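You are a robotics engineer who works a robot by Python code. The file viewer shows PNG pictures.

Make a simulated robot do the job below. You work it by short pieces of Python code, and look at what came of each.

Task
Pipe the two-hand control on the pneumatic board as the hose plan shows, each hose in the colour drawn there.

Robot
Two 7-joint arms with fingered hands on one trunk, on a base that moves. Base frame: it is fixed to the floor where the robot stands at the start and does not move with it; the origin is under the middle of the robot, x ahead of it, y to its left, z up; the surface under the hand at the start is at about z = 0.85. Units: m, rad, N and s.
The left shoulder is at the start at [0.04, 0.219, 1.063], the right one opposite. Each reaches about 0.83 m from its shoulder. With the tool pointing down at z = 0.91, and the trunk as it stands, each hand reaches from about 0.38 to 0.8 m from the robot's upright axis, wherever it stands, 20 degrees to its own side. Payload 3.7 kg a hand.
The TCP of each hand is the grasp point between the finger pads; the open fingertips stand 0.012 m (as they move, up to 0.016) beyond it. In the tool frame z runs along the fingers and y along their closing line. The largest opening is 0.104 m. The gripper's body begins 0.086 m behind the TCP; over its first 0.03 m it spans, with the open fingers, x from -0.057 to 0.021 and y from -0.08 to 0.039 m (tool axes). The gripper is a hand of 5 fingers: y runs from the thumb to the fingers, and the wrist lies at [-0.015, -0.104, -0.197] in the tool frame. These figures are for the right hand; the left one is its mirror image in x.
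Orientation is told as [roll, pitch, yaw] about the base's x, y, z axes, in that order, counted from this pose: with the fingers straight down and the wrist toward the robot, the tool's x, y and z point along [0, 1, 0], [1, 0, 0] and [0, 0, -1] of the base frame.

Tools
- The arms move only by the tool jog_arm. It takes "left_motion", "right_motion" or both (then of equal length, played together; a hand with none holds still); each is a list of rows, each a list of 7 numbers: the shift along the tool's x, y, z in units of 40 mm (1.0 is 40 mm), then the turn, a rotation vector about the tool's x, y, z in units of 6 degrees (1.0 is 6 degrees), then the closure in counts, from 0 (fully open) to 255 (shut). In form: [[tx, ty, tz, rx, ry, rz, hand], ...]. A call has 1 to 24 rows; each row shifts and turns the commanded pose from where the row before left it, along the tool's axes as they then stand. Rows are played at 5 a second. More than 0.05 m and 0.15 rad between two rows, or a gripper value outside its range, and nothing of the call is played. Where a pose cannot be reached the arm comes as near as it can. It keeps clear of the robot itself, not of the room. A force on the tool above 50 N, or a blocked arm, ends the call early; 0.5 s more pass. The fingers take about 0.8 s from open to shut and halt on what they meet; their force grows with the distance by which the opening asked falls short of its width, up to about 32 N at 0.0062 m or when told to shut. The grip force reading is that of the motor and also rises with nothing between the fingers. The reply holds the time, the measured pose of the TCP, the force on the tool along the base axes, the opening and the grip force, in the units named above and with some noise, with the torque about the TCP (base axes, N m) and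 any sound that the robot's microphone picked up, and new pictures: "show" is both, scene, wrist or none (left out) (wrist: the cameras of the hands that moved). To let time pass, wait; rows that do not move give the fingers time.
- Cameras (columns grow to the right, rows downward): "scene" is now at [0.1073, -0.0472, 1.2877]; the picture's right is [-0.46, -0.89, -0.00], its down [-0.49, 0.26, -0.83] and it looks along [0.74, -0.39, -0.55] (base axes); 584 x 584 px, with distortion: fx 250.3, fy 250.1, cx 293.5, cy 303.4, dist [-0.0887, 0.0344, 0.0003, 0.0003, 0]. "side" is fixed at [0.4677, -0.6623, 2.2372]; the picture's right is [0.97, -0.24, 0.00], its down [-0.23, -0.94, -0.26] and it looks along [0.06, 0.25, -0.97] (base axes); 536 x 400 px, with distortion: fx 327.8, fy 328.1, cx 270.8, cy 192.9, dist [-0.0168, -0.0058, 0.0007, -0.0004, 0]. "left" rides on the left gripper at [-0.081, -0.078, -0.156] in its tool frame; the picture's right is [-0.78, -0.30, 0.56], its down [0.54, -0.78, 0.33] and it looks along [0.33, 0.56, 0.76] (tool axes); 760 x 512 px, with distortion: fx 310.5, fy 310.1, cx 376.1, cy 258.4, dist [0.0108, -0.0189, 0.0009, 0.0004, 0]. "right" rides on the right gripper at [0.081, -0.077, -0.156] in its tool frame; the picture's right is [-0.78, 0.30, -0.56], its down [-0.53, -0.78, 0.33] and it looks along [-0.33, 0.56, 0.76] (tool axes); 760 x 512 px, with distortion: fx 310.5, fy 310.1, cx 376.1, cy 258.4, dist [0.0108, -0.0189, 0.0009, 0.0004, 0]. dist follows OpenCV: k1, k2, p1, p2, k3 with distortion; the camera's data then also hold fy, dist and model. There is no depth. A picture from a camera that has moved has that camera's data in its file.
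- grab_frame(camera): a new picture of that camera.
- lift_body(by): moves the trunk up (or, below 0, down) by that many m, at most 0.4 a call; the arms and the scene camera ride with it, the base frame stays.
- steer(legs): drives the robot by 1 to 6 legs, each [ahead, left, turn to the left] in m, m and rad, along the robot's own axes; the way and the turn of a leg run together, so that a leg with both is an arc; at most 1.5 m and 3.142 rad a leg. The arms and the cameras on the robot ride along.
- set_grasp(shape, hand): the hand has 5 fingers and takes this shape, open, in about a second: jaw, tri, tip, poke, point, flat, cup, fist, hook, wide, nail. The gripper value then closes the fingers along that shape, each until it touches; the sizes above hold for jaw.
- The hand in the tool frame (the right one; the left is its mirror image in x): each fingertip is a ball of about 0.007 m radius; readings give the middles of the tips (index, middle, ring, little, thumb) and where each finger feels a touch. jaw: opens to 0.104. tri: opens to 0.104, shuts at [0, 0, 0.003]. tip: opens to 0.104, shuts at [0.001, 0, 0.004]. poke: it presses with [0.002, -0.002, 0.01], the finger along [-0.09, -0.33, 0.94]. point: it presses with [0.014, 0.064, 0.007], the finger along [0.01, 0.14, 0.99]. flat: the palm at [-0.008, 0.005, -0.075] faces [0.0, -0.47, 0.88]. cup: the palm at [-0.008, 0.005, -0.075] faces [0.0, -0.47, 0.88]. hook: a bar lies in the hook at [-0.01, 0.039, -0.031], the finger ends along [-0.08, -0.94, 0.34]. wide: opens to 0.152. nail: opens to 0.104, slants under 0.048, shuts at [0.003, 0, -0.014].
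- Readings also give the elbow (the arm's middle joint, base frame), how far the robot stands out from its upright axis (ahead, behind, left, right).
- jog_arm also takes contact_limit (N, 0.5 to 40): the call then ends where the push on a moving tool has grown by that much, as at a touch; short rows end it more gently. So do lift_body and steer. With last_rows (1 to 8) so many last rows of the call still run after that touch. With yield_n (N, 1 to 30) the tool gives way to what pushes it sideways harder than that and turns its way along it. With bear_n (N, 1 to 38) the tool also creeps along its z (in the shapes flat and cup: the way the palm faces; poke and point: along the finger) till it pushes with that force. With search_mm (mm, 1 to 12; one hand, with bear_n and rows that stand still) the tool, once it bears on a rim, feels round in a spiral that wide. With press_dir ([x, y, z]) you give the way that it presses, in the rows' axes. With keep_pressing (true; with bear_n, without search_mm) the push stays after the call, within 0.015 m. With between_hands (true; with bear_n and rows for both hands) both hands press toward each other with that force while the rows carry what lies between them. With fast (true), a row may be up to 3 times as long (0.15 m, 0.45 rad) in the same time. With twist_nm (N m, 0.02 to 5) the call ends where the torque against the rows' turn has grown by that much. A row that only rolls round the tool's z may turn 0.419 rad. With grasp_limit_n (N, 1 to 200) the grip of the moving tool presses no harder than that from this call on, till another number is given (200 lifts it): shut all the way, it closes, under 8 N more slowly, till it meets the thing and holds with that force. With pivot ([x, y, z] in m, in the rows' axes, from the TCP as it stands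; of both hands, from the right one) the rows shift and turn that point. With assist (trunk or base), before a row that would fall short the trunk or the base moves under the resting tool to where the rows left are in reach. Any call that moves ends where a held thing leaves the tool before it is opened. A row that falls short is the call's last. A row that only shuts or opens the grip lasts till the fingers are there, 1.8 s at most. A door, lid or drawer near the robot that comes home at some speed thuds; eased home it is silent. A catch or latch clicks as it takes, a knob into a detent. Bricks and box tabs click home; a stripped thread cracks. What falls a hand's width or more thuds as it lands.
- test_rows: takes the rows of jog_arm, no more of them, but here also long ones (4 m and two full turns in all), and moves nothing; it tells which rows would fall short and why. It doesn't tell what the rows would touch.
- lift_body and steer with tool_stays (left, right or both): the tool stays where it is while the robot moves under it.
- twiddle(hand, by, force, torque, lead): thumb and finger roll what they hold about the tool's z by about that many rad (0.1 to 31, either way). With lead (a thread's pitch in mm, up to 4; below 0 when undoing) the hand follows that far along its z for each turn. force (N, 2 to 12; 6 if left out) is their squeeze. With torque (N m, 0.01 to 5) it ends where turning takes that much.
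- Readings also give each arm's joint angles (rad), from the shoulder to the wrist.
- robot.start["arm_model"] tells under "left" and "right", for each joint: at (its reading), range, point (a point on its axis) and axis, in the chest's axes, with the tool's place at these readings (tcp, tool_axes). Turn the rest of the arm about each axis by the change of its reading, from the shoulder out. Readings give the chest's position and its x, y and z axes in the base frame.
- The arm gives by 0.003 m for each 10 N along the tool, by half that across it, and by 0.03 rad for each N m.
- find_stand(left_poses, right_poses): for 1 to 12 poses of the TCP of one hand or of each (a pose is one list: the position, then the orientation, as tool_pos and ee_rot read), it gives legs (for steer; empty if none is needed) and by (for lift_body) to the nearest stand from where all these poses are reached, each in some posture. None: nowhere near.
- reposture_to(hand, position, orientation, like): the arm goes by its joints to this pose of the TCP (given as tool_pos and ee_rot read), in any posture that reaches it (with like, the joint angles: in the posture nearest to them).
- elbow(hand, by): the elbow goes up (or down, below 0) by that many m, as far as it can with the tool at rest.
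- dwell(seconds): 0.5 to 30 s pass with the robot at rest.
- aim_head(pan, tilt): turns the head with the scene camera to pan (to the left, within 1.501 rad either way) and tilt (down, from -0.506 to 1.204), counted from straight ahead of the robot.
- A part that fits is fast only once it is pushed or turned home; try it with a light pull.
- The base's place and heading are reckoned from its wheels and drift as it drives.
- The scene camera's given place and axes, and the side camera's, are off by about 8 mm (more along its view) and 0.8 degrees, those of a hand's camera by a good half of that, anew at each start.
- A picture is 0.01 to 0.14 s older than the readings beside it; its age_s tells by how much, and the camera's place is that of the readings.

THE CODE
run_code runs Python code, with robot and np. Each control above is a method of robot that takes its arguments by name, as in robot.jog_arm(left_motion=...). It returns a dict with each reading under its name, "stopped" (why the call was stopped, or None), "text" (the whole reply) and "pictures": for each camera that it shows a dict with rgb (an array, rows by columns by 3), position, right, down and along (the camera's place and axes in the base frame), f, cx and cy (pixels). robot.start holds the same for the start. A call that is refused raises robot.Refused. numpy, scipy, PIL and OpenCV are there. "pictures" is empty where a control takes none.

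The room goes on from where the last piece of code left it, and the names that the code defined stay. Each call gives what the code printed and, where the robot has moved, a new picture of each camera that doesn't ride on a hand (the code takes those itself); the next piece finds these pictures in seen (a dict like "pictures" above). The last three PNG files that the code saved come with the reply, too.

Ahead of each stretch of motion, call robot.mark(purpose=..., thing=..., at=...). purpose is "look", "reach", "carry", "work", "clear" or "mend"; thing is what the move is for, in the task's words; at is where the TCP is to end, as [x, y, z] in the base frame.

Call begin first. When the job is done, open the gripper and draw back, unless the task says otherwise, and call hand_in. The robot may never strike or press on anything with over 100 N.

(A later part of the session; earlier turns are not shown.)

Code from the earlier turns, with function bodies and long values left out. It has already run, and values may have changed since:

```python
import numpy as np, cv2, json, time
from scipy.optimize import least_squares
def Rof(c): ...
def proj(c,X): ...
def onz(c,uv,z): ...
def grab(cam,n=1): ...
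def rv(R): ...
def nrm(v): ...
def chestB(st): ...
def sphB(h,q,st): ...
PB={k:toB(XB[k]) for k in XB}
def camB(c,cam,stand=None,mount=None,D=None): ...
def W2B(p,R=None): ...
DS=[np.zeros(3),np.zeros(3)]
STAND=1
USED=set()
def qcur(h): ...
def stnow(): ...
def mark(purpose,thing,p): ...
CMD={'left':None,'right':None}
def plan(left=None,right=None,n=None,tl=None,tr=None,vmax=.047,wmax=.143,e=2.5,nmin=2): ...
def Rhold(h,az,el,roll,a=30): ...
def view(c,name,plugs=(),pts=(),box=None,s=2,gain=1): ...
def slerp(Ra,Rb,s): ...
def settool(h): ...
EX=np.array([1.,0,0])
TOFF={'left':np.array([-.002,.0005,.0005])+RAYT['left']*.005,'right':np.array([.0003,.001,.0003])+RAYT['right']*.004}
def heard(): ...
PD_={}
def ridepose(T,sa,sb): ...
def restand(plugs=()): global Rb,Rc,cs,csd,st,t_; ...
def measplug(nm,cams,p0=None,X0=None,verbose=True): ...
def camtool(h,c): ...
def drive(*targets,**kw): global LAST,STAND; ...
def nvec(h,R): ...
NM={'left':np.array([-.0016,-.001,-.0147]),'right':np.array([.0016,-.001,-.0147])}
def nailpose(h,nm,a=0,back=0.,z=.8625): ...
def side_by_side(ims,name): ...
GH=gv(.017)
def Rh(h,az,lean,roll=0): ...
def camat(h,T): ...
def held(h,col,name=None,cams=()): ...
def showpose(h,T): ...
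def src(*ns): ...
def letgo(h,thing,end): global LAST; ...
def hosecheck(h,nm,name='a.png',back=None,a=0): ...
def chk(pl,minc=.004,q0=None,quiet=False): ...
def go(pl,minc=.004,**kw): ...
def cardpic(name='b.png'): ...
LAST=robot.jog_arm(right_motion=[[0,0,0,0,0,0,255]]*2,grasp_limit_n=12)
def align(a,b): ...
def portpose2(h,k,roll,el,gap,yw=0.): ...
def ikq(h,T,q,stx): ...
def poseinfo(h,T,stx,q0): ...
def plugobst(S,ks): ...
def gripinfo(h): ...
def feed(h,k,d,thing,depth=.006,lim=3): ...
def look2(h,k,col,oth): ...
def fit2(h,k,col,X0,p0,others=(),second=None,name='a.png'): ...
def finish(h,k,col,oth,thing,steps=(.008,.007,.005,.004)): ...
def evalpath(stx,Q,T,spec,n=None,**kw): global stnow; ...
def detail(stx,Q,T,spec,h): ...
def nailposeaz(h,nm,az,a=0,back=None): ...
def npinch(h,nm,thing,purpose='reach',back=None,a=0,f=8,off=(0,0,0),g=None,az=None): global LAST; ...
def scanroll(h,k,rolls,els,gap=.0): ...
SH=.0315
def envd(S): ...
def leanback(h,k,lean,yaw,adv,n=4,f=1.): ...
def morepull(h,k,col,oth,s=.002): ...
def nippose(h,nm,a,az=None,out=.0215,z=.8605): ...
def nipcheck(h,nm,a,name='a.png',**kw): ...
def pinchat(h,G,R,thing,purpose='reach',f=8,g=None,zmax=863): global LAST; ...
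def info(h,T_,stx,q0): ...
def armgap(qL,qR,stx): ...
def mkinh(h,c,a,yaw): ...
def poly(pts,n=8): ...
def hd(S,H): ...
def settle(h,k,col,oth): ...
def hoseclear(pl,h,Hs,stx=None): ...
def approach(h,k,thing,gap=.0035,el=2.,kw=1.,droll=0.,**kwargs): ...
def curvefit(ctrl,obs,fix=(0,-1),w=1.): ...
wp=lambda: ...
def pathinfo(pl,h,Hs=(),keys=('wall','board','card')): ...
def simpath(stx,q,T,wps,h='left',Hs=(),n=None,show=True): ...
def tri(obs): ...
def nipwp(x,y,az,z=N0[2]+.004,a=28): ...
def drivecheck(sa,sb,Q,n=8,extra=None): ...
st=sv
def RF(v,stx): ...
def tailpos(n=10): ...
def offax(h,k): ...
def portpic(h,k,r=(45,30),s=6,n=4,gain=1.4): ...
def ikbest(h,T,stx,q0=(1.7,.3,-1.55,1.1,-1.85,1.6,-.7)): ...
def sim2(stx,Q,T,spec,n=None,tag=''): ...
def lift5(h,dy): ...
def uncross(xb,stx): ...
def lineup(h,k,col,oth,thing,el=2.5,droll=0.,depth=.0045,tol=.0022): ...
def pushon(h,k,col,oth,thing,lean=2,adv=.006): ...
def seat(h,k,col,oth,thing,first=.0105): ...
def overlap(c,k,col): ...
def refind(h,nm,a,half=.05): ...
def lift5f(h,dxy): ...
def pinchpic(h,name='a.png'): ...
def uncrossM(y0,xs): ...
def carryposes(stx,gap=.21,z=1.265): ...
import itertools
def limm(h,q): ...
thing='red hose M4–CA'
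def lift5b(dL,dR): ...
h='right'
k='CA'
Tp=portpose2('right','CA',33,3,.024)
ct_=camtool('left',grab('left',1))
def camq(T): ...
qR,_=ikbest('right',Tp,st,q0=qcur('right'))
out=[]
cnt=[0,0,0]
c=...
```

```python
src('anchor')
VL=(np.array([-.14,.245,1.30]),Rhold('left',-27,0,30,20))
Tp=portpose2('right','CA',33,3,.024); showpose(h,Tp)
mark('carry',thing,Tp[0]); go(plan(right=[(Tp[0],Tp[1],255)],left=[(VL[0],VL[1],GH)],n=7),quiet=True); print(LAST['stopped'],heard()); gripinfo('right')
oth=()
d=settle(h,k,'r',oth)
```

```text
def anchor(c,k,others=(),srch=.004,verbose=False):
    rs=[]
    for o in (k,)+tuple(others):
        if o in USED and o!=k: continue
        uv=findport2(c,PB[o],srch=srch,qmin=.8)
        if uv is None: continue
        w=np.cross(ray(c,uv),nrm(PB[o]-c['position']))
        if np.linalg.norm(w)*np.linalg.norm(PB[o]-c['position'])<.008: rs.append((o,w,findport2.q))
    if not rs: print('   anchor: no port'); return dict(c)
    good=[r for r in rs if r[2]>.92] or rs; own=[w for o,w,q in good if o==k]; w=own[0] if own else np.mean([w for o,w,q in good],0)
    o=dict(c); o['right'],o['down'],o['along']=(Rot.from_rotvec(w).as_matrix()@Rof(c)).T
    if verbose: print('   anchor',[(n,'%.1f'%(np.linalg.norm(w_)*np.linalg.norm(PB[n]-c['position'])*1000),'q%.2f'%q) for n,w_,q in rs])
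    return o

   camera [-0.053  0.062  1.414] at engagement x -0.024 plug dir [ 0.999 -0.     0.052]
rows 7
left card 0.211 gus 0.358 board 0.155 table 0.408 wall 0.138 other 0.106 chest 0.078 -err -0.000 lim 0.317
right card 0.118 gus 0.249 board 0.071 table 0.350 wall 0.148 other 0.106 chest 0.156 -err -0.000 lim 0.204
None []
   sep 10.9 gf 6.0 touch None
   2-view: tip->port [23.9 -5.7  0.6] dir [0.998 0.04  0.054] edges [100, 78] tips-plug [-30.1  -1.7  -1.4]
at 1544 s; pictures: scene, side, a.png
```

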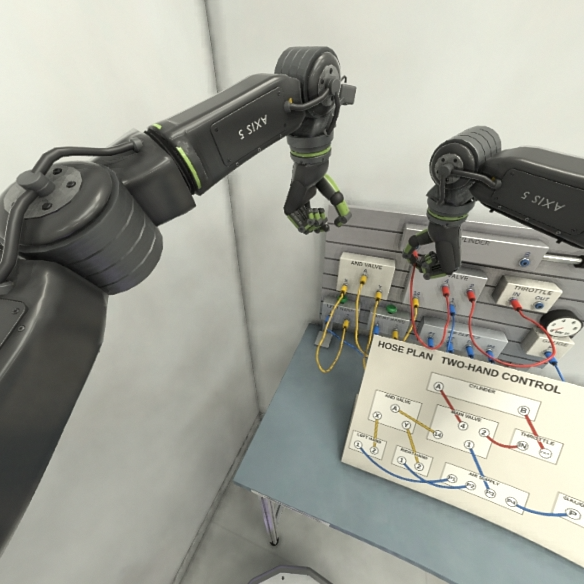

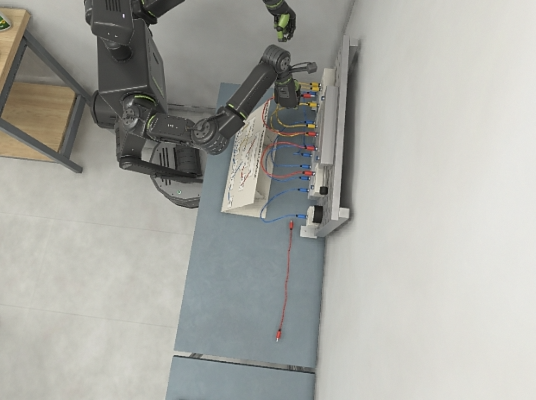

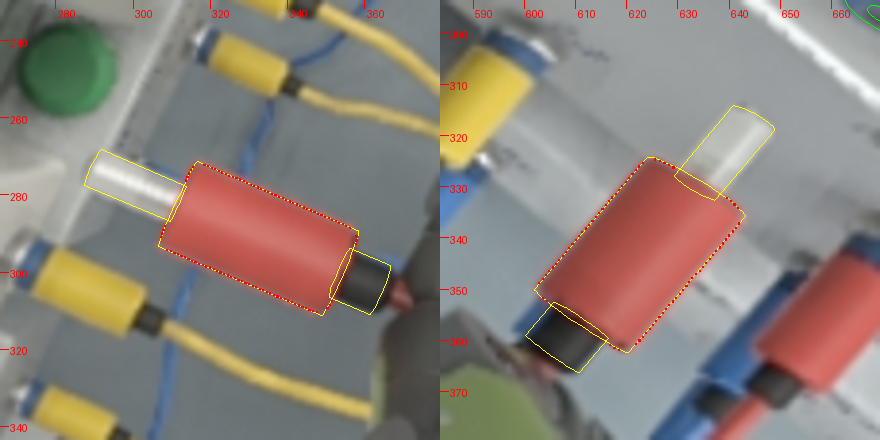

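```python
d=lineup(h,k,'r',oth,thing,el=2.5)
```

```text
camera [-0.034  0.06   1.413] at engagement x -0.024 plug dir [ 0.999 -0.     0.044]
rows 4
right card 0.119 gus 0.248 board 0.052 table 0.350 wall 0.129 other 0.114 chest 0.151 -err -0.000 lim 0.302
   2-view: tip->port [ 3.8 -0.2 -0.2] dir [ 1.    -0.004  0.03 ] edges [101, 83] tips-plug [-29.9   0.2  -0.4]
(array([0.1, 0.1, 0.6]), array([-0.009,  0.039,  0.042]))
STOPPED stopped in row 7 (right hand): the force on the tool changed by as much as was asked; the commanded pose now lies on the row's line, as far along as the tool got
  ! right joints allow a turn about the tool's z of: [0.873, -2.094]
  ! stopped in row 7 (right hand): the force on the tool changed by as much as was asked; the commanded pose now lies on the row's line, as far along as the tool got
r p [ -49.5   89.8 1226.4] F [-3.   0.4 -0.4] T [ 0.02 -0.05  0.01] w 0.0000 gf 9 q [ 2.06  0.52 -1.75  1.13 -1.49  1.7  -0.53] sw 100 dev [-0.1 -0.1  0.7] 0.2deg
stopped in row 7 (right hand): the force on the tool changed by as much as was asked; the commanded pose now lies on the row's line, as far along as the tool got
   2-view: tip->port [-2.9 -0.3 -0. ] dir [1.    0.008 0.018] edges [101, 84] tips-plug [-28.7  -0.1  -0.8]
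   (array([-3. ,  0.4, -0.4]), array([ 0.023, -0.033,  0.002]))
   sep 10.9 gf 8.9 touch [[0.0115, -0.0015, -0.0128], None, None, None, None]
[-0.025  0.06   1.414]
at 1548 s; pictures: scene, side, a.png
```

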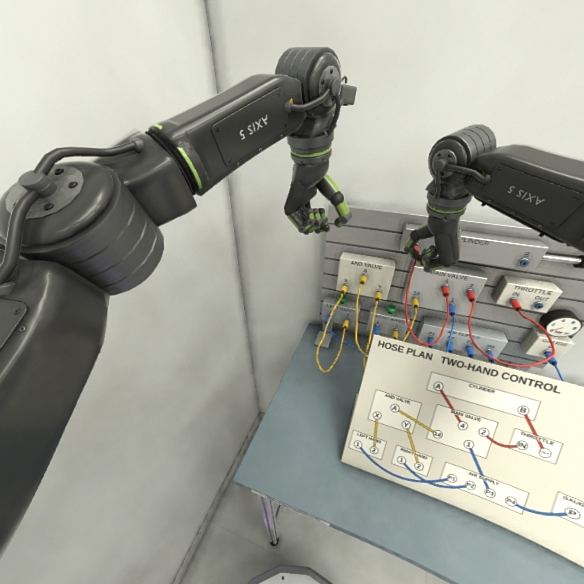

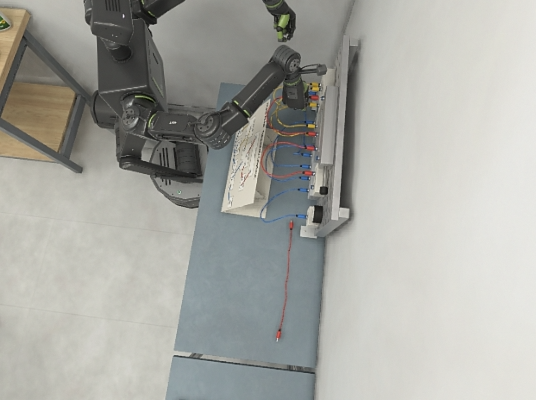

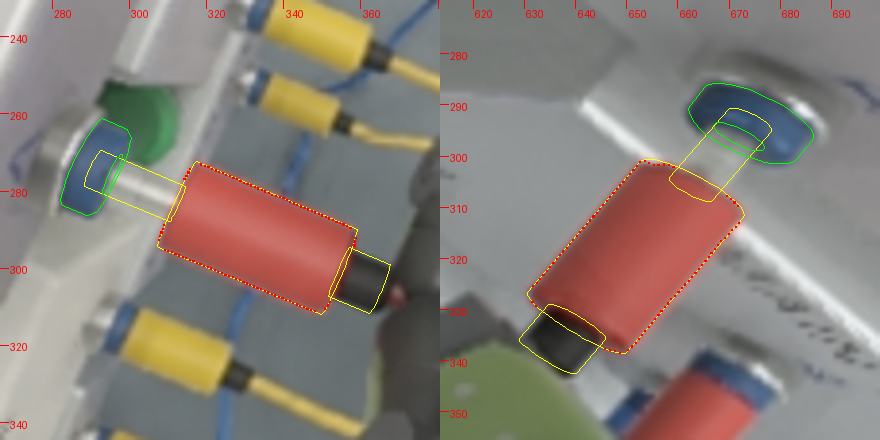

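```python
d=pushon(h,k,'r',oth,thing,lean=1,adv=.005)
```

```text
rows 4
right card 0.132 gus 0.255 board 0.038 table 0.349 wall 0.118 other 0.114 chest 0.147 -err -0.000 lim 0.309
None []
   2-view: tip->port [-6.4 -0.5 -0.3] dir [ 1.     0.012 -0.007] edges [98, 86] tips-plug [-28.9  -1.2   0.4]
   (array([-3.7, -0.7,  0.7]), array([0.024, 0.006, 0.023]))
   sep 7.8 gf 23.8 touch None
[-0.023  0.06   1.415] tips off axis [-1.   0.9]
at 1549 s; pictures: scene, side, a.png
```

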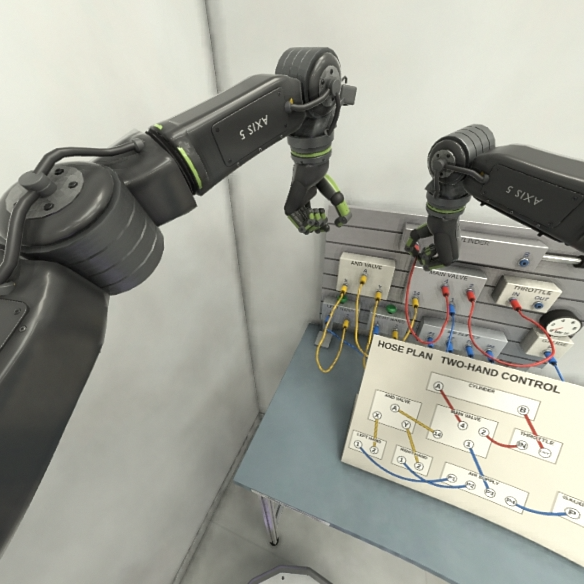

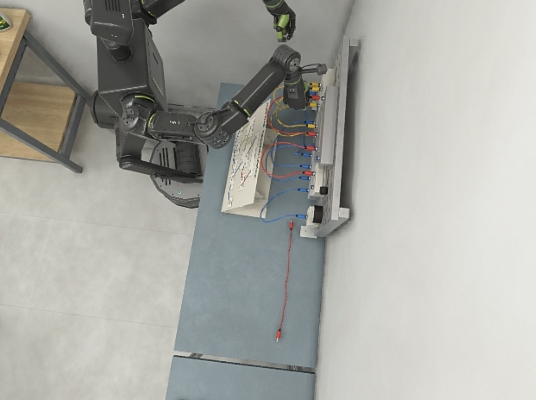

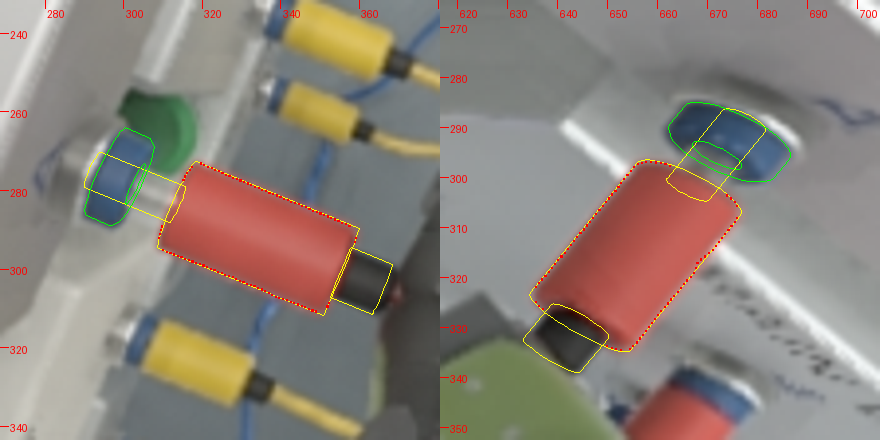

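```python
ok=seat(h,k,'r',oth,thing,first=.0105); print(ok,len(USED))
```

```text
['heard: snap']
   2-view: tip->port [-12.5  -0.4  -0.2] dir [ 1.    -0.002  0.002] edges [98, 84] tips-plug [-26.9  -0.2  -0.1]
   (array([-11.8,  -1.1,  -0.4]), array([-0.035, -0.015, -0.017]))
   sep 8.8 gf 24.3 touch [[0.0074, -0.0018, -0.0118], None, None, None, None]
   pull [6.3 0.3 1.4] []
   2-view: tip->port [-12.2  -0.5  -0.7] dir [0.999 0.005 0.042] edges [100, 80] tips-plug [-31.3  -1.5  -0.8]
   (array([6.3, 0.3, 1.4]), array([ 0.004,  0.079, -0.02 ]))
   sep 8.8 gf 24.3 touch None
CA HOLDS
True 18
at 1552 s; pictures: scene, side, a.png
```

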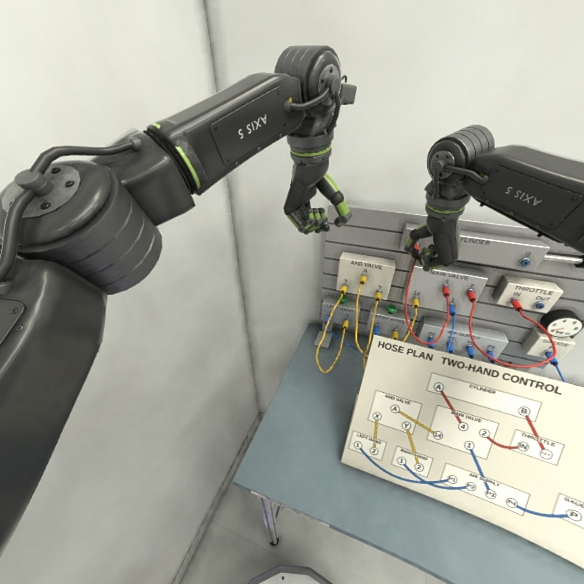

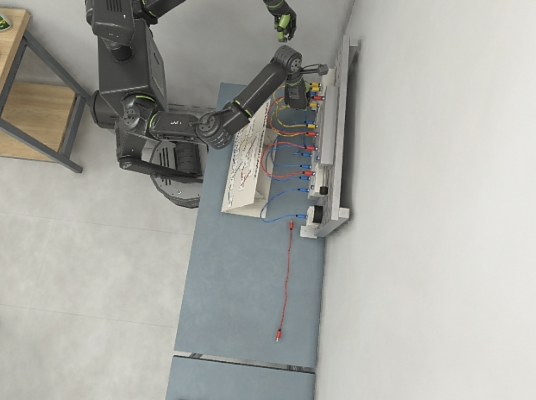

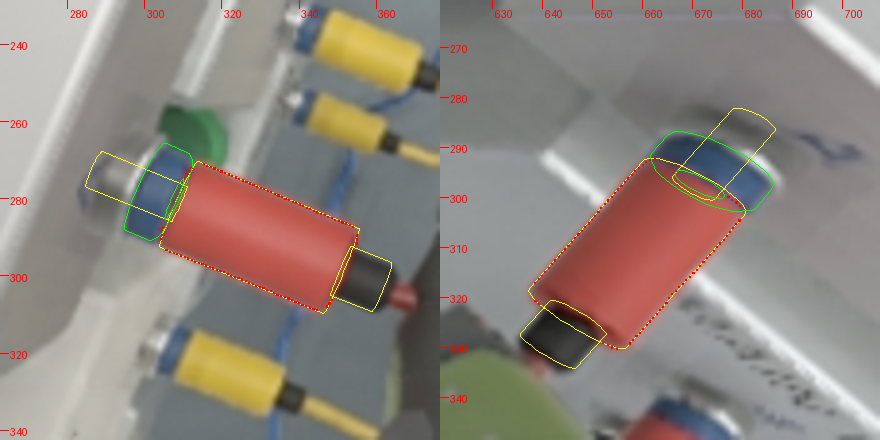

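```python
print(PB['r3b'],PD_['r3b'])
def Tpin(h,xy,az,a=12):
    R=Rh(h,az,a,0); m=np.array([xy[0],xy[1],.8625]); return m-R@(NM[h]+TOFF[h]*.7),R
for sy,shd in itertools.product((-.52,-.58,-.64,-.70),(0,-.15,-.3)):
    stx=(-.70,sy,shd,st[3]); T=nailpose('left','r3b',a=12,back=SH); q,e=ikbest('left',T,stx); d_=envd(sphB('left',q,stx))
    s='%.2f %.2f L e%.3f q2 %.2f q4 %.2f q6 %.2f q7 %.2f wall %.3f card %.3f | R '%(sy,shd,np.max(np.abs(e)),q[1],q[3],q[5],q[6],d_['wall'],d_['card'])
    for x_ in (-.30,-.24,-.18):
        for az in (-90,-60):
            q,e=ikbest('right',Tpin('right',(x_,-.73),az),stx); s+=' (%.2f,%d:%s)'%(x_,az,'q4 %.2f q2 %.2f'%(q[3],q[1]) if np.max(np.abs(e))<.001 else 'no')
    print(s)
```

```text
[-0.046 -0.737  0.857] [-0.068 -0.998  0.   ]
-0.52 0.00 L e0.041 q2 -0.35 q4 0.37 q6 0.65 q7 -2.06 wall 0.138 card 0.169 | R  (-0.30,-90:q4 1.32 q2 0.51) (-0.30,-60:q4 1.48 q2 0.48) (-0.24,-90:q4 0.94 q2 0.34) (-0.24,-60:q4 1.16 q2 0.35) (-0.18,-90:no) (-0.18,-60:q4 0.70 q2 0.15)
-0.52 -0.15 L e0.007 q2 -0.34 q4 0.19 q6 0.66 q7 -2.20 wall 0.120 card 0.192 | R  (-0.30,-90:q4 1.12 q2 0.27) (-0.30,-60:q4 1.31 q2 0.26) (-0.24,-90:q4 0.61 q2 0.04) (-0.24,-60:q4 0.94 q2 0.11) (-0.18,-90:no) (-0.18,-60:no)
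-0.52 -0.30 L e0.000 q2 0.02 q4 0.69 q6 0.74 q7 -1.78 wall 0.115 card 0.122 | R  (-0.30,-90:q4 0.89 q2 0.03) (-0.30,-60:q4 1.12 q2 0.05) (-0.24,-90:no) (-0.24,-60:q4 0.62 q2 -0.17) (-0.18,-90:no) (-0.18,-60:no)
-0.58 0.00 L e0.010 q2 -0.32 q4 0.32 q6 0.63 q7 -2.24 wall 0.123 card 0.202 | R  (-0.30,-90:q4 1.25 q2 0.36) (-0.30,-60:q4 1.39 q2 0.31) (-0.24,-90:q4 0.85 q2 0.19) (-0.24,-60:q4 1.06 q2 0.19) (-0.18,-90:no) (-0.18,-60:q4 0.51 q2 -0.04)
-0.58 -0.15 L e0.000 q2 -0.03 q4 0.68 q6 0.69 q7 -1.91 wall 0.115 card 0.149 | R  (-0.30,-90:q4 1.05 q2 0.13) (-0.30,-60:q4 1.21 q2 0.10) (-0.24,-90:q4 0.46 q2 -0.13) (-0.24,-60:q4 0.80 q2 -0.06) (-0.18,-90:no) (-0.18,-60:no)
-0.58 -0.30 L e0.000 q2 0.24 q4 0.98 q6 0.75 q7 -1.66 wall 0.115 card 0.109 | R  (-0.30,-90:q4 0.79 q2 -0.12) (-0.30,-60:q4 1.01 q2 -0.12) (-0.24,-90:no) (-0.24,-60:q4 0.38 q2 -0.38) (-0.18,-90:no) (-0.18,-60:no)
-0.64 0.00 L e0.000 q2 -0.10 q4 0.61 q6 0.63 q7 -2.12 wall 0.115 card 0.186 | R  (-0.30,-90:q4 1.14 q2 0.20) (-0.30,-60:q4 1.25 q2 0.14) (-0.24,-90:q4 0.69 q2 0.02) (-0.24,-60:q4 0.89 q2 0.01) (-0.18,-90:no) (-0.18,-60:no)
-0.64 -0.15 L e0.000 q2 0.18 q4 0.93 q6 0.68 q7 -1.82 wall 0.115 card 0.141 | R  (-0.30,-90:q4 0.92 q2 -0.04) (-0.30,-60:q4 1.06 q2 -0.08) (-0.24,-90:no) (-0.24,-60:q4 0.56 q2 -0.27) (-0.18,-90:no) (-0.18,-60:no)
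-0.64 -0.30 L e0.000 q2 0.42 q4 1.17 q6 0.73 q7 -1.63 wall 0.115 card 0.111 | R  (-0.30,-90:q4 0.61 q2 -0.30) (-0.30,-60:q4 0.84 q2 -0.30) (-0.24,-90:no) (-0.24,-60:no) (-0.18,-90:no) (-0.18,-60:no)
-0.70 0.00 L e0.000 q2 0.10 q4 0.83 q6 0.62 q7 -2.06 wall 0.115 card 0.182 | R  (-0.30,-90:q4 0.97 q2 0.02) (-0.30,-60:q4 1.06 q2 -0.05) (-0.24,-90:q4 0.31 q2 -0.26) (-0.24,-60:q4 0.60 q2 -0.22) (-0.18,-90:no) (-0.18,-60:no)
-0.70 -0.15 L e0.000 q2 0.35 q4 1.09 q6 0.66 q7 -1.82 wall 0.115 card 0.148 | R  (-0.30,-90:q4 0.70 q2 -0.24) (-0.30,-60:q4 0.83 q2 -0.28) (-0.24,-90:no) (-0.24,-60:no) (-0.18,-90:no) (-0.18,-60:no)
-0.70 -0.30 L e0.000 q2 0.59 q4 1.29 q6 0.70 q7 -1.65 wall 0.115 card 0.123 | R  (-0.30,-90:no) (-0.30,-60:no) (-0.24,-90:no) (-0.24,-60:no) (-0.18,-90:no) (-0.18,-60:no)
at 1552 s; pictures: none, as the robot has not moved
```

```python
p,R=CMD['right']; n_=nvec('right',R); print(n_,p)
endR=(np.array([-.115,.045,1.31]),Rhold('right',8,0,30,22))
Q0={x:qcur(x) for x in ('left','right')}; T0=dict(CMD)
specA=dict(right=[(p+n_*.012,R,GH),(p+n_*.05-EX*.012,R,GH),(endR[0],endR[1],GH)],tr=[.22,.6,1])
Q1,T1=sim2(st,Q0,T0,specA,tag='lift')
for h_ in Q1:
    S=sphB(h_,Q1[h_],st); m=S[:,0]>-.30; print(h_,'lowest near board',(S[m,2]-S[m,3]).min().round(3))
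S4=(-.70,-.585,-.15,st[3]); Sv=(-.735,-.20,.05,st[3]); print(drivecheck(st,Sv,Q1),drivecheck(Sv,S4,Q1))
T1r={x:ridepose(T1[x],st,S4) for x in T1}; print({x:T1r[x][0].round(3) for x in T1r})
GL,RL=nailpose('left','r3b',a=12,back=SH); HL=GL+[0,0,.024]
for PR in ((np.array([-.25,-.98,1.20]),Rhold('right',0,0,25,22)),(np.array([-.30,-.96,1.15]),Rhold('right',-20,0,20,20))):
    specB=dict(left=[(np.array([-.085,-.705,1.08]),slerp(T1r['left'][1],RL,.65),GH),(HL+[0,0,.05],RL,GH),(HL,RL,GH)],tl=[.5,.85,1],right=[(PR[0],PR[1],GH)],tr=[1])
    Q2,T2=sim2(S4,Q1,T1r,specB,tag='hover')
specB=dict(left=specB['left'],tl=specB['tl']); Q2,T2=sim2(S4,Q1,T1r,specB,tag='hover, right still')
```

```text
[-0.    -0.543  0.84 ] [-0.046  0.09   1.226]
lift rows 5
    r card 0.136 gus 0.258 board 0.012 table 0.350 wall 0.119 other 0.117 chest 0.148 -err -0.000 lim 0.135 [ 2.26  0.66 -1.71  1.34 -1.44  1.87 -0.59]
left lowest near board 1.286
right lowest near board 1.292
{'l.card': 0.179, 'l.gus': 0.316, 'l.board': 0.115, 'l.table': 0.398, 'l.wall': 0.159, 'r.card': 0.185, 'r.gus': 0.323, 'r.board': 0.106, 'r.table': 0.35, 'r.wall': 0.19} {'l.card': 0.179, 'l.gus': 0.316, 'l.board': 0.142, 'l.table': 0.359, 'l.wall': 0.208, 'r.card': 0.229, 'r.gus': 0.378, 'r.board': 0.219, 'r.table': 0.387, 'r.wall': 0.264}
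{'left': array([-0.14 , -0.717,  1.3  ]), 'right': array([-0.203, -0.909,  1.31 ])}
hover rows 13
    l card 0.145 gus 0.228 board 0.269 table 0.010 wall 0.115 other 0.128 chest 0.081 -err -0.000 lim 0.341 [ 1.4   0.01 -1.95  0.79 -2.01  0.69 -1.84]
    r card 0.637 gus 0.685 board 0.595 table 0.333 wall 0.289 other 0.128 chest 0.164 -err -0.000 lim 0.139 [ 2.16  1.05 -1.77  1.74 -1.6   1.68 -0.89]
hover rows 13
    l card 0.145 gus 0.228 board 0.269 table 0.010 wall 0.115 other 0.127 chest 0.081 -err -0.000 lim 0.341 [ 1.4   0.01 -1.95  0.79 -2.01  0.69 -1.84]
    r card 0.625 gus 0.685 board 0.595 table 0.284 wall 0.290 other 0.127 chest 0.164 -err -0.000 lim 0.136 [ 2.16  1.04 -1.86  2.   -1.62  1.81 -0.34]
hover, right still rows 13
    l card 0.145 gus 0.228 board 0.269 table 0.010 wall 0.115 other 0.126 chest 0.081 -err -0.000 lim 0.341 [ 1.4   0.01 -1.95  0.79 -2.01  0.69 -1.84]
at 1552 s; pictures: none, as the robot has not moved
```

```python
letgo('right',thing,endR[0]); p,R=CMD['right']
go(plan(right=[(p+n_*.012,R,GH),(p+n_*.05-EX*.012,R,GH),(endR[0],endR[1],GH)],tr=[.22,.6,1],n=7),quiet=True); print(LAST['stopped'],heard())
cs=camB(grab('scene',2),'scene'); view(cs,'a.png',box=(300,190,584,400),s=3,gain=1.2)
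```

```text
rows 7
right card 0.136 gus 0.258 board 0.008 table 0.349 wall 0.116 other 0.116 chest 0.147 -err -0.000 lim 0.132
None []
at 1555 s; pictures: scene, side, a.png
```

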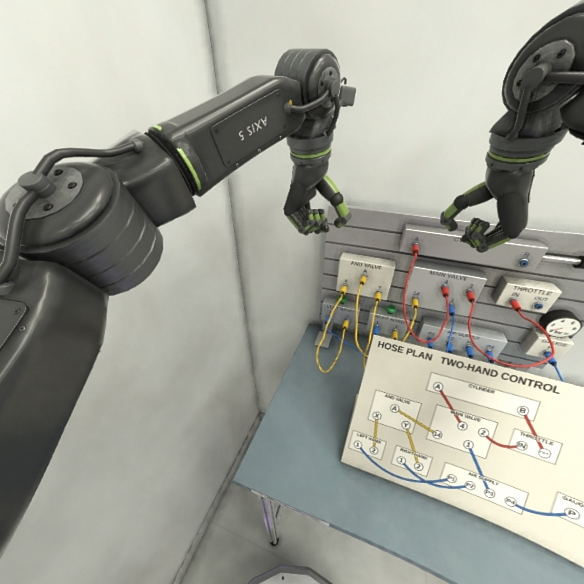

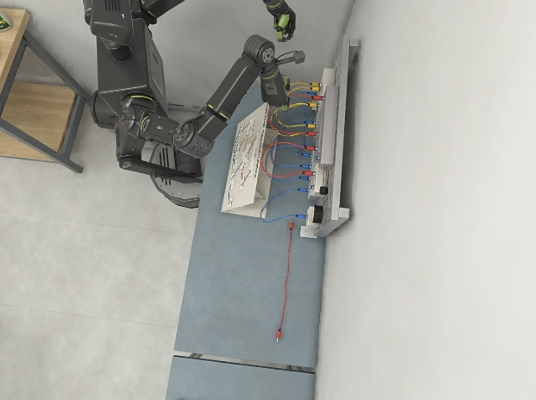

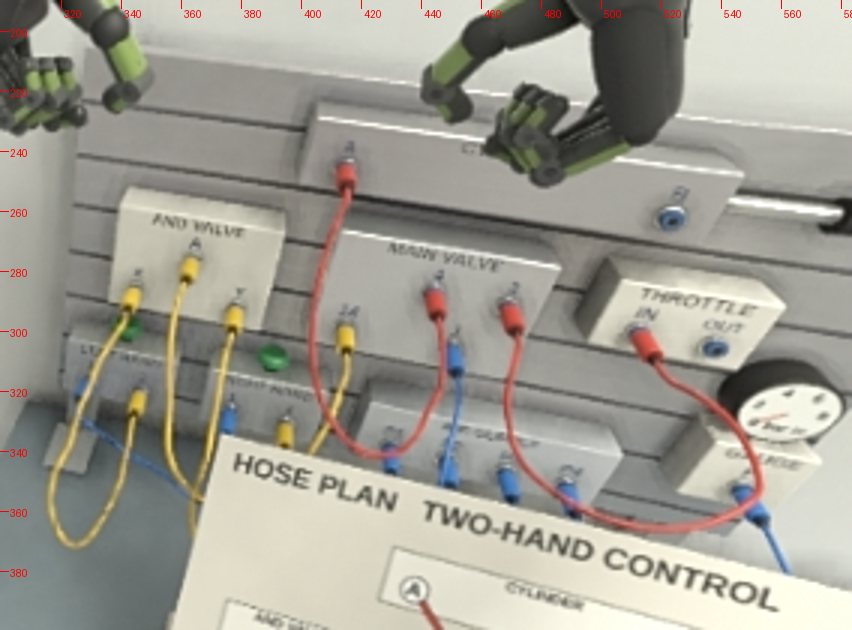

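```python
thing='red hose TO–CB'; h='left'
mark('reach',thing,HL)
drive(Sv[:3],S4[:3]); restand(); settool('left'); settool('right')
for nm in ('r3a','r3b'):
    try: measplug(nm,[cs])
    except Exception as e: print(nm,e)
print({x:CMD[x][0].round(3) for x in CMD})
```

```text
stand [-0.705 -0.585 -0.166  1.229] None []
  only 0 marks
  st [-0.705 -0.585 -0.166  1.229]
r3a [ -31.4 -308.   857. ] az 92.2 moved 9.6
r3b [ -38.2 -743.5  857. ] az -95.6 moved 10.4
{'left': array([-0.148, -0.723,  1.3  ]), 'right': array([-0.211, -0.917,  1.311])}
at 1560 s; pictures: scene, side
```

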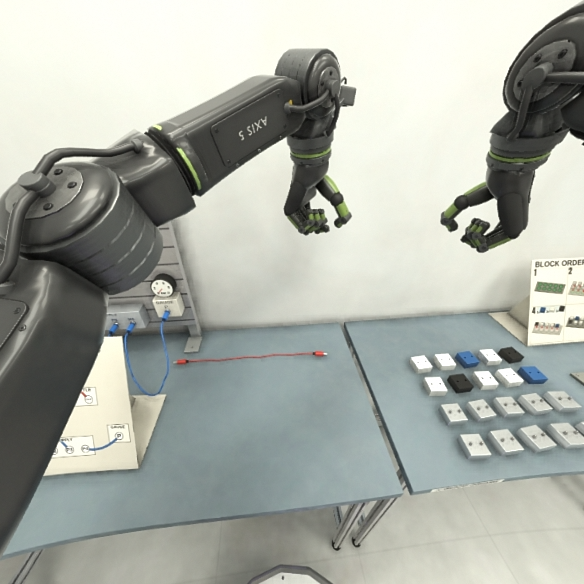

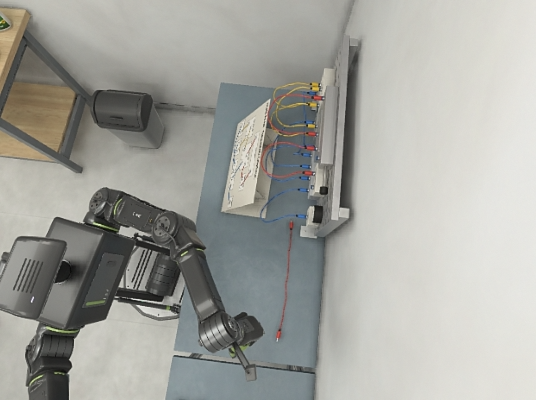

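```python
c_=grab('scene',3); cc=camB(c_,'scene'); uv=proj(cc,np.array([PB['r3a'],PB['r3b']])); Xo=np.array([[-.039,-.302,.857],[-.0455,-.7366,.857]]); D0=np.array(DS[STAND])
s=least_squares(lambda D:np.r_[(proj(camB(c_,'scene',D=D),Xo)-uv).ravel()/.4,(D-D0)/[.02,.02,.004]],D0,x_scale=.001); print(((s.x-D0)*1000).round(1)); DS[STAND]=s.x
st=stnow(); t_,Rc=chestB(st); cs=camB(c_,'scene'); Rb=W2B(np.zeros(3),np.eye(3))[1]; print(np.round(st,3)); settool('left'); settool('right')
PB['r3a'],PB['r3b']=Xo; measplug('r3a',[cs]); measplug('r3b',[cs])
GL,RL=nailpose('left','r3b',a=12,back=SH); HL=GL+[0,0,.024]
pl=plan(left=[(np.array([-.085,-.705,1.08]),slerp(CMD['left'][1],RL,.65),GH),(HL+[0,0,.05],RL,GH),(HL,RL,GH)],tl=[.5,.85,1],n=16)
mark('reach',thing,HL); go(pl,quiet=True); print(LAST['stopped'],heard(),qcur('left').round(2))
hosecheck('left','r3b','a.png',a=12)
```

```text
[-7.3  6.4  0.1]
[-0.713 -0.579 -0.165  1.229]
r3a [ -38.7 -301.5  857. ] az 92.0 moved 0.6
r3b [ -45.5 -737.1  857. ] az -95.7 moved 0.5
rows 16
left card 0.154 gus 0.230 board 0.274 table 0.010 wall 0.112 other 0.129 chest 0.082 -err -0.000 lim 0.333
None [] [ 1.38 -0.02 -1.89  0.68 -1.94  0.66 -2.  ]
r3b [ -45.4 -738.8  856.9] az -98.9 moved 1.7
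  to go [  2.3  -0.3 -25. ] turn 3.0
at 1564 s; pictures: scene, side, a.png
```

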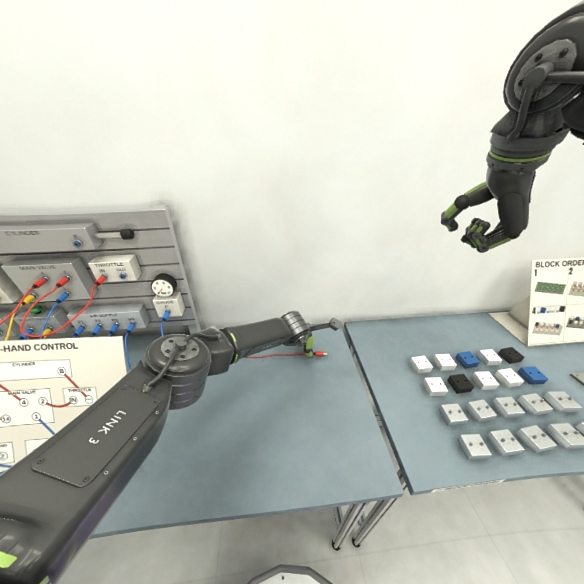

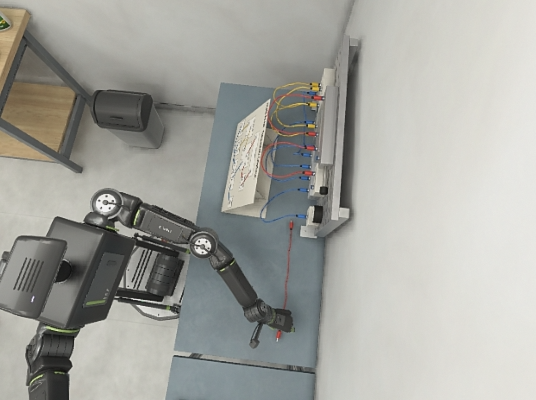

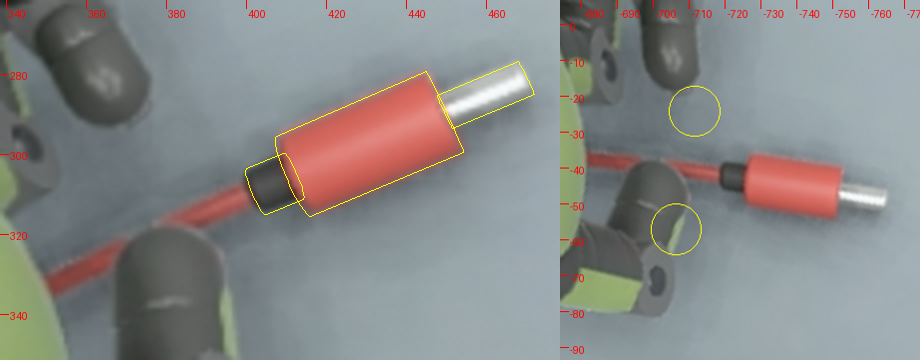

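```python
npinch('left','r3b',thing,a=12,back=.032); gripinfo('left')
lift5f('left',[-.012,.004]); gripinfo('left'); held('left','r','a.png'); pinchpic('left','b.png')
```

```text
down: [858.1 859.4] [ 0.9 -0.7 -1. ] stopped  shut: [858.2 859.2] [-0.3  0.4  2.7] gf 2.1
   sep 14.3 gf 2.1 touch [[-0.0001, 0.0075, -0.0072], None, None, None, [0.0014, -0.0049, -0.0072]]
   sep 12.9 gf 6.4 touch None
  plug in tool [-31.4  -3.6  -1.8] a 13.5 yaw -4.3 boot end - pads [-7.1 -1.1  3.3] [104]
at 1570 s; pictures: scene, side, a.png, b.png
```

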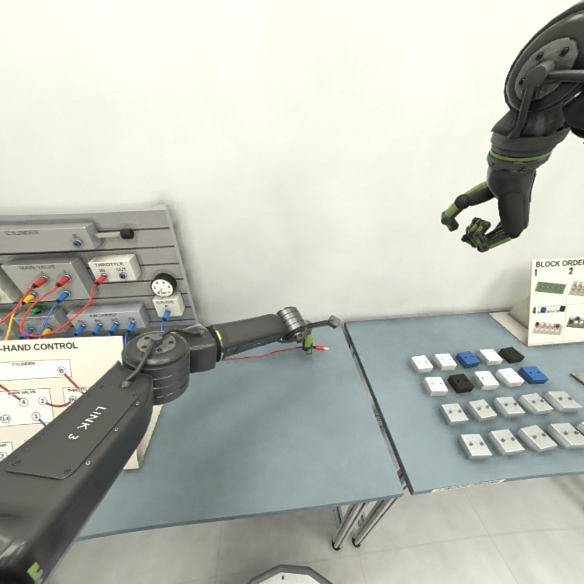

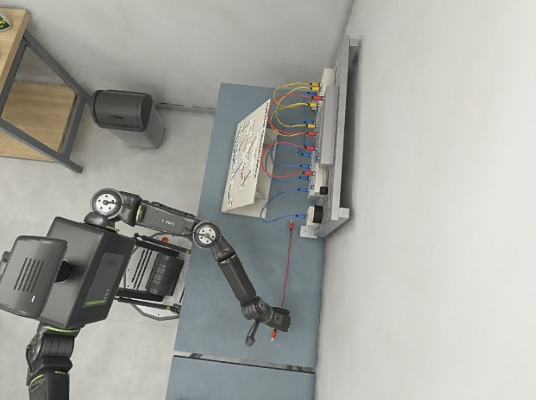

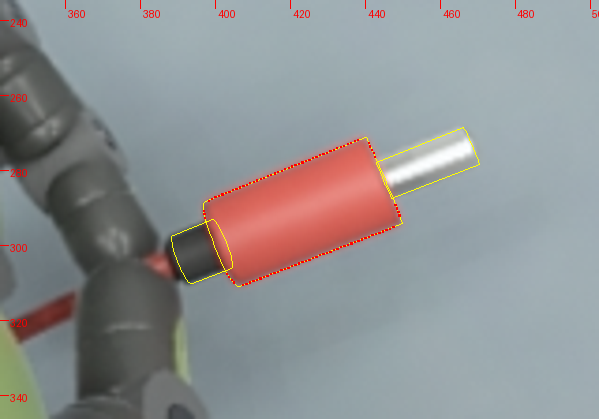

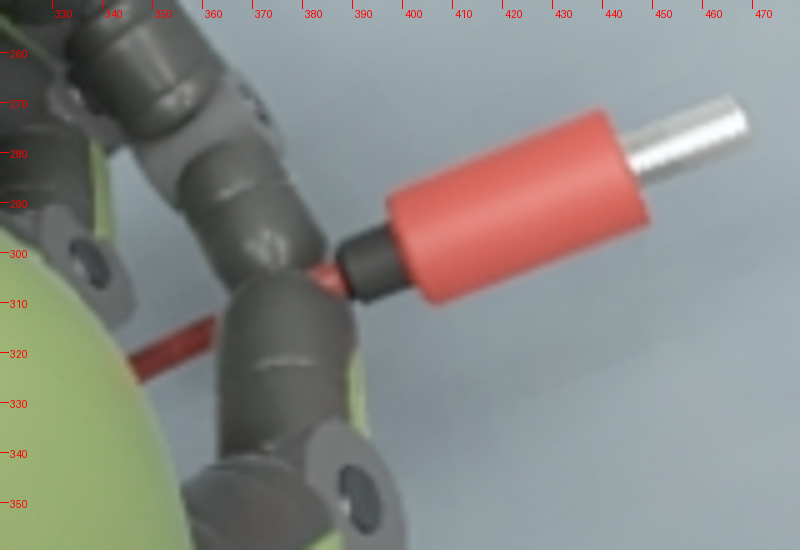

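```python
Q0={x:qcur(x) for x in ('left','right')}; T0=dict(CMD); p,R=CMD['left']
Rh1=Rhold('left',-10,30,25,13); W1=np.array([-.20,-.75,1.265])
WR=(np.array([-.27,-.985,1.22]),Rhold('right',-20,0,25,20))
specH=dict(left=[(np.array([-.11,-.73,1.06]),slerp(R,Rh1,.4),255),(W1,Rh1,255)],tl=[.45,1],right=[(WR[0],WR[1],GH)],tr=[1])
Q1,T1=sim2(st,Q0,T0,specH,tag='hang')
for W2,az in ((np.array([-.27,-.44,1.03]),45),(np.array([-.25,-.44,1.05]),40),(np.array([-.25,-.42,1.03]),55)):
    R2=Rhold('left',az,8,25,13)
    specL=dict(left=[(np.array([-.225,-.66,1.19]),slerp(Rh1,R2,.35),255),(W2,R2,255)],tl=[.35,1])
    Q2,T2=sim2(st,Q1,T1,specL,tag='lay')
    for xy,azr in (((-.26,-.70),-90),((-.26,-.70),-70),((-.28,-.68),-105)):
        T=Tpin('right',xy,azr); q,e=ikbest('right',T,st); print('      R',xy,azr,'e%.3f'%np.max(np.abs(e)),q.round(2),'gap %.3f'%armgap(Q2['left'],q,st),'dist %.3f'%np.linalg.norm(T[0]-W2))
```

```text
hang rows 15
    l card 0.130 gus 0.212 board 0.272 table 0.038 wall 0.124 other 0.093 chest 0.083 -err -0.000 lim 0.056 [ 1.89 -0.07 -1.31  1.35 -2.07  1.95 -0.17]
    r card 0.638 gus 0.688 board 0.602 table 0.353 wall 0.304 other 0.093 chest 0.162 -err -0.000 lim 0.169 [ 2.25  0.95 -1.87  1.66 -1.53  1.79 -0.59]
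lay rows 12
    l card 0.133 gus 0.187 board 0.271 table 0.163 wall 0.302 other 0.095 chest 0.084 -err -0.000 lim 0.024 [ 1.66  0.7  -1.65  2.07 -1.61  1.9   0.86]
      R (-0.26, -0.7) -90 e0.000 [ 1.25 -0.22 -1.7   0.4  -1.5   1.92  0.56] gap 0.144 dist 0.318
      R (-0.26, -0.7) -70 e0.000 [ 1.26 -0.18 -1.76  0.62 -1.61  1.93  0.4 ] gap 0.104 dist 0.317
      R (-0.28, -0.68) -105 e0.000 [ 1.23 -0.12 -1.61  0.59 -1.4   1.86  0.91] gap 0.148 dist 0.302
lay rows 12
    l card 0.126 gus 0.193 board 0.258 table 0.183 wall 0.302 other 0.096 chest 0.084 -err -0.000 lim 0.024 [ 1.67  0.71 -1.6   2.02 -1.63  1.93  0.7 ]
      R (-0.26, -0.7) -90 e0.000 [ 1.25 -0.22 -1.7   0.4  -1.5   1.92  0.56] gap 0.138 dist 0.329
      R (-0.26, -0.7) -70 e0.000 [ 1.26 -0.18 -1.76  0.62 -1.61  1.93  0.4 ] gap 0.100 dist 0.329
      R (-0.28, -0.68) -105 e0.000 [ 1.23 -0.12 -1.61  0.59 -1.4   1.86  0.91] gap 0.143 dist 0.315
lay rows 13
    l card 0.114 gus 0.174 board 0.241 table 0.163 wall 0.302 other 0.095 chest 0.084 -err -0.000 lim 0.029 [ 1.67  0.72 -1.67  1.96 -1.59  1.89  0.91]
      R (-0.26, -0.7) -90 e0.000 [ 1.25 -0.22 -1.7   0.4  -1.5   1.92  0.56] gap 0.149 dist 0.334
      R (-0.26, -0.7) -70 e0.000 [ 1.26 -0.18 -1.76  0.62 -1.61  1.93  0.4 ] gap 0.113 dist 0.334
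      R (-0.28, -0.68) -105 e0.000 [ 1.23 -0.12 -1.61  0.59 -1.4   1.86  0.91] gap 0.151 dist 0.319
at 1570 s; pictures: none, as the robot has not moved
```

```python
for W1,az,el,roll in (((-.235,-.75,1.275),-10,25,35),((-.235,-.75,1.275),-30,30,30),((-.235,-.75,1.275),-45,30,20),((-.235,-.75,1.275),10,25,40),((-.24,-.73,1.275),-20,25,40)):
    W1=np.array(W1); Rh1=Rhold('left',az,el,roll,13)
    specH=dict(left=[(np.array([-.12,-.73,1.06]),slerp(R,Rh1,.4),255),(W1,Rh1,255)],tl=[.45,1],right=[(WR[0],WR[1],GH)],tr=[1])
    Q1,T1=sim2(st,Q0,T0,specH,tag='hang %d %d %d'%(az,el,roll))
    W2=np.array([-.29,-.45,1.0]); R2=Rhold('left',45,0,18,13)
    Q2,T2=sim2(st,Q1,T1,dict(left=[(np.array([-.25,-.67,1.19]),slerp(Rh1,R2,.3),255),(W2,R2,255)],tl=[.35,1]),tag='   lay')
```

```text
hang -10 25 35 rows 15
    l card 0.129 gus 0.212 board 0.272 table 0.038 wall 0.124 other 0.129 chest 0.093 -err -0.000 lim 0.120 [ 1.91  0.02 -1.25  1.48 -1.9   1.89 -0.08]
    r card 0.638 gus 0.688 board 0.602 table 0.353 wall 0.304 other 0.129 chest 0.162 -err -0.000 lim 0.169 [ 2.25  0.95 -1.87  1.66 -1.53  1.79 -0.59]
   lay rows 13
    l card 0.129 gus 0.189 board 0.263 table 0.135 wall 0.336 other 0.131 chest 0.093 -err -0.000 lim 0.027 [ 1.54  0.67 -1.59  1.98 -1.53  1.92  0.81]
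hang -30 30 30 rows 13
    l card 0.127 gus 0.212 board 0.271 table 0.039 wall 0.124 other 0.156 chest 0.106 -err -0.000 lim 0.302 [ 1.91  0.14 -1.28  1.62 -1.92  1.71 -0.34]
    r card 0.639 gus 0.688 board 0.602 table 0.353 wall 0.304 other 0.156 chest 0.162 -err -0.000 lim 0.169 [ 2.25  0.95 -1.87  1.66 -1.53  1.79 -0.59]
   lay rows 14
    l card 0.127 gus 0.189 board 0.263 table 0.135 wall 0.325 other 0.162 chest 0.108 -err -0.000 lim 0.026 [ 1.52  0.67 -1.57  1.98 -1.54  1.94  0.81]
hang -45 30 20 rows 12
    l card 0.128 gus 0.212 board 0.271 table 0.040 wall 0.124 other 0.141 chest 0.107 -err -0.000 lim 0.357 [ 1.93  0.17 -1.32  1.64 -1.93  1.65 -0.56]
    r card 0.639 gus 0.688 board 0.602 table 0.353 wall 0.305 other 0.141 chest 0.163 -err -0.000 lim 0.169 [ 2.25  0.95 -1.87  1.66 -1.53  1.79 -0.59]
   lay rows 16
    l card 0.129 gus 0.189 board 0.263 table 0.135 wall 0.319 other 0.152 chest 0.110 -err -0.000 lim 0.026 [ 1.54  0.67 -1.6   1.98 -1.53  1.92  0.81]
hang 10 25 40 rows 17
    l card 0.128 gus 0.211 board 0.272 table 0.037 wall 0.123 other 0.100 chest 0.080 -err -0.000 lim 0.033 [ 1.94 -0.07 -1.29  1.39 -1.89  1.97  0.24]
    r card 0.638 gus 0.688 board 0.602 table 0.353 wall 0.304 other 0.100 chest 0.162 -err -0.000 lim 0.169 [ 2.25  0.95 -1.87  1.66 -1.53  1.79 -0.59]
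   lay rows 13
    l card 0.129 gus 0.189 board 0.263 table 0.135 wall 0.336 other 0.101 chest 0.081 -err -0.000 lim 0.025 [ 1.55  0.67 -1.6   1.98 -1.53  1.92  0.81]
hang -20 25 40 rows 14
    l card 0.131 gus 0.212 board 0.272 table 0.038 wall 0.124 other 0.172 chest 0.106 -err -0.000 lim 0.304 [ 1.9   0.21 -1.25  1.65 -1.8   1.7  -0.21]
    r card 0.639 gus 0.688 board 0.602 table 0.353 wall 0.304 other 0.172 chest 0.162 -err -0.000 lim 0.169 [ 2.25  0.95 -1.87  1.66 -1.53  1.79 -0.59]
   lay rows 14
    l card 0.125 gus 0.188 board 0.263 table 0.135 wall 0.332 other 0.183 chest 0.116 -err -0.000 lim 0.034 [ 1.51  0.67 -1.55  1.98 -1.55  1.95  0.81]
at 1570 s; pictures: none, as the robot has not moved
```

```python
W1=np.array([-.245,-.745,1.275]); Rh1=Rhold('left',-20,25,38,13)
pl=plan(left=[(np.array([-.125,-.735,1.06]),slerp(R,Rh1,.35),255),(W1,Rh1,255)],tl=[.42,1],right=[(WR[0],WR[1],GH)],tr=[1],n=24)
mark('carry',thing,W1); go(pl,quiet=True); print(LAST['stopped'],heard()); gripinfo('left'); held('left','r','a.png')
```

```text
rows 24
left card 0.130 gus 0.211 board 0.271 table 0.035 wall 0.123 other 0.158 chest 0.105 -err -0.000 lim 0.268
right card 0.638 gus 0.687 board 0.601 table 0.353 wall 0.304 other 0.158 chest 0.163 -err -0.000 lim 0.167
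None []
   sep 12.9 gf 5.8 touch None
  plug in tool [-32.   -3.1  -2.9] a 13.8 yaw -1.8 boot end - pads [-7.7 -1.6  2.1] [102]
at 1578 s; pictures: scene, side, a.png
```

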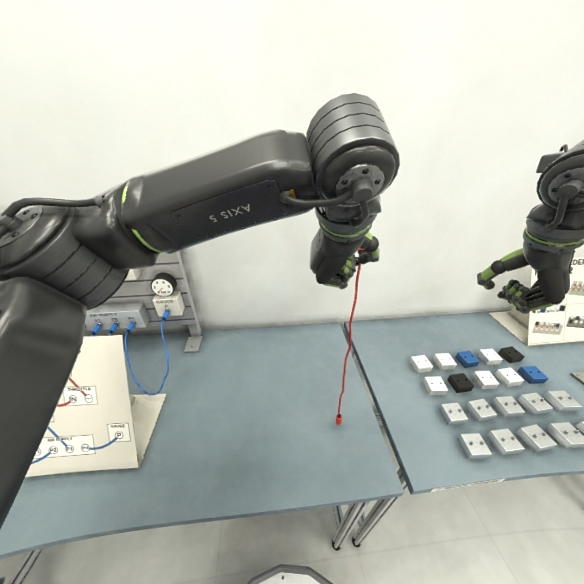

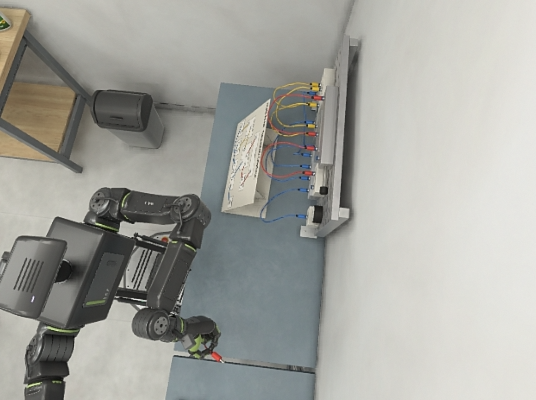

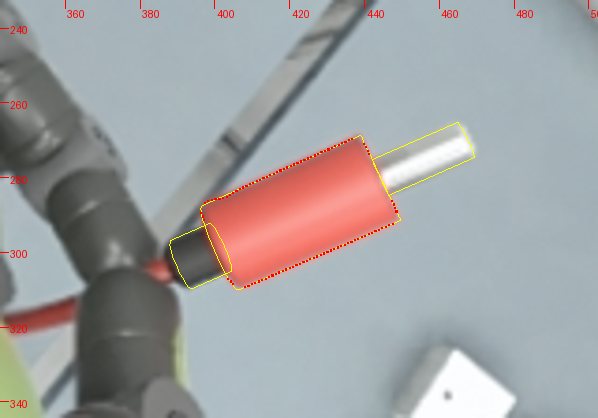

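```python
cs=camB(grab('scene',3),'scene'); cr=camB(grab('right',3),'right')
print([np.round(onz(cs,(339,420),z),3) for z in (.86,.88,.9)])
X0=onz(cs,(339,420),.885); u=proj(cr,X0)[0]; print(u)
side_by_side([view(cs,None,box=(300,340,390,440),s=5,gain=1.2),view(cr,None,box=(int(u[0]-90),int(u[1]-80),int(u[0]+90),int(u[1]+80)),s=3,gain=1.2)],'a.png'); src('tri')
```

```text
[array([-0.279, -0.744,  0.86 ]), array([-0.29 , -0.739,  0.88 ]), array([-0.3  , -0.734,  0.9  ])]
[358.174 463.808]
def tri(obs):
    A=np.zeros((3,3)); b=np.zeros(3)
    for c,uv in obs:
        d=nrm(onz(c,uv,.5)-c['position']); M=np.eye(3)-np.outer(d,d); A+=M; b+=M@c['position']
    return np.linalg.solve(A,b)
at 1583 s; pictures: a.png
```

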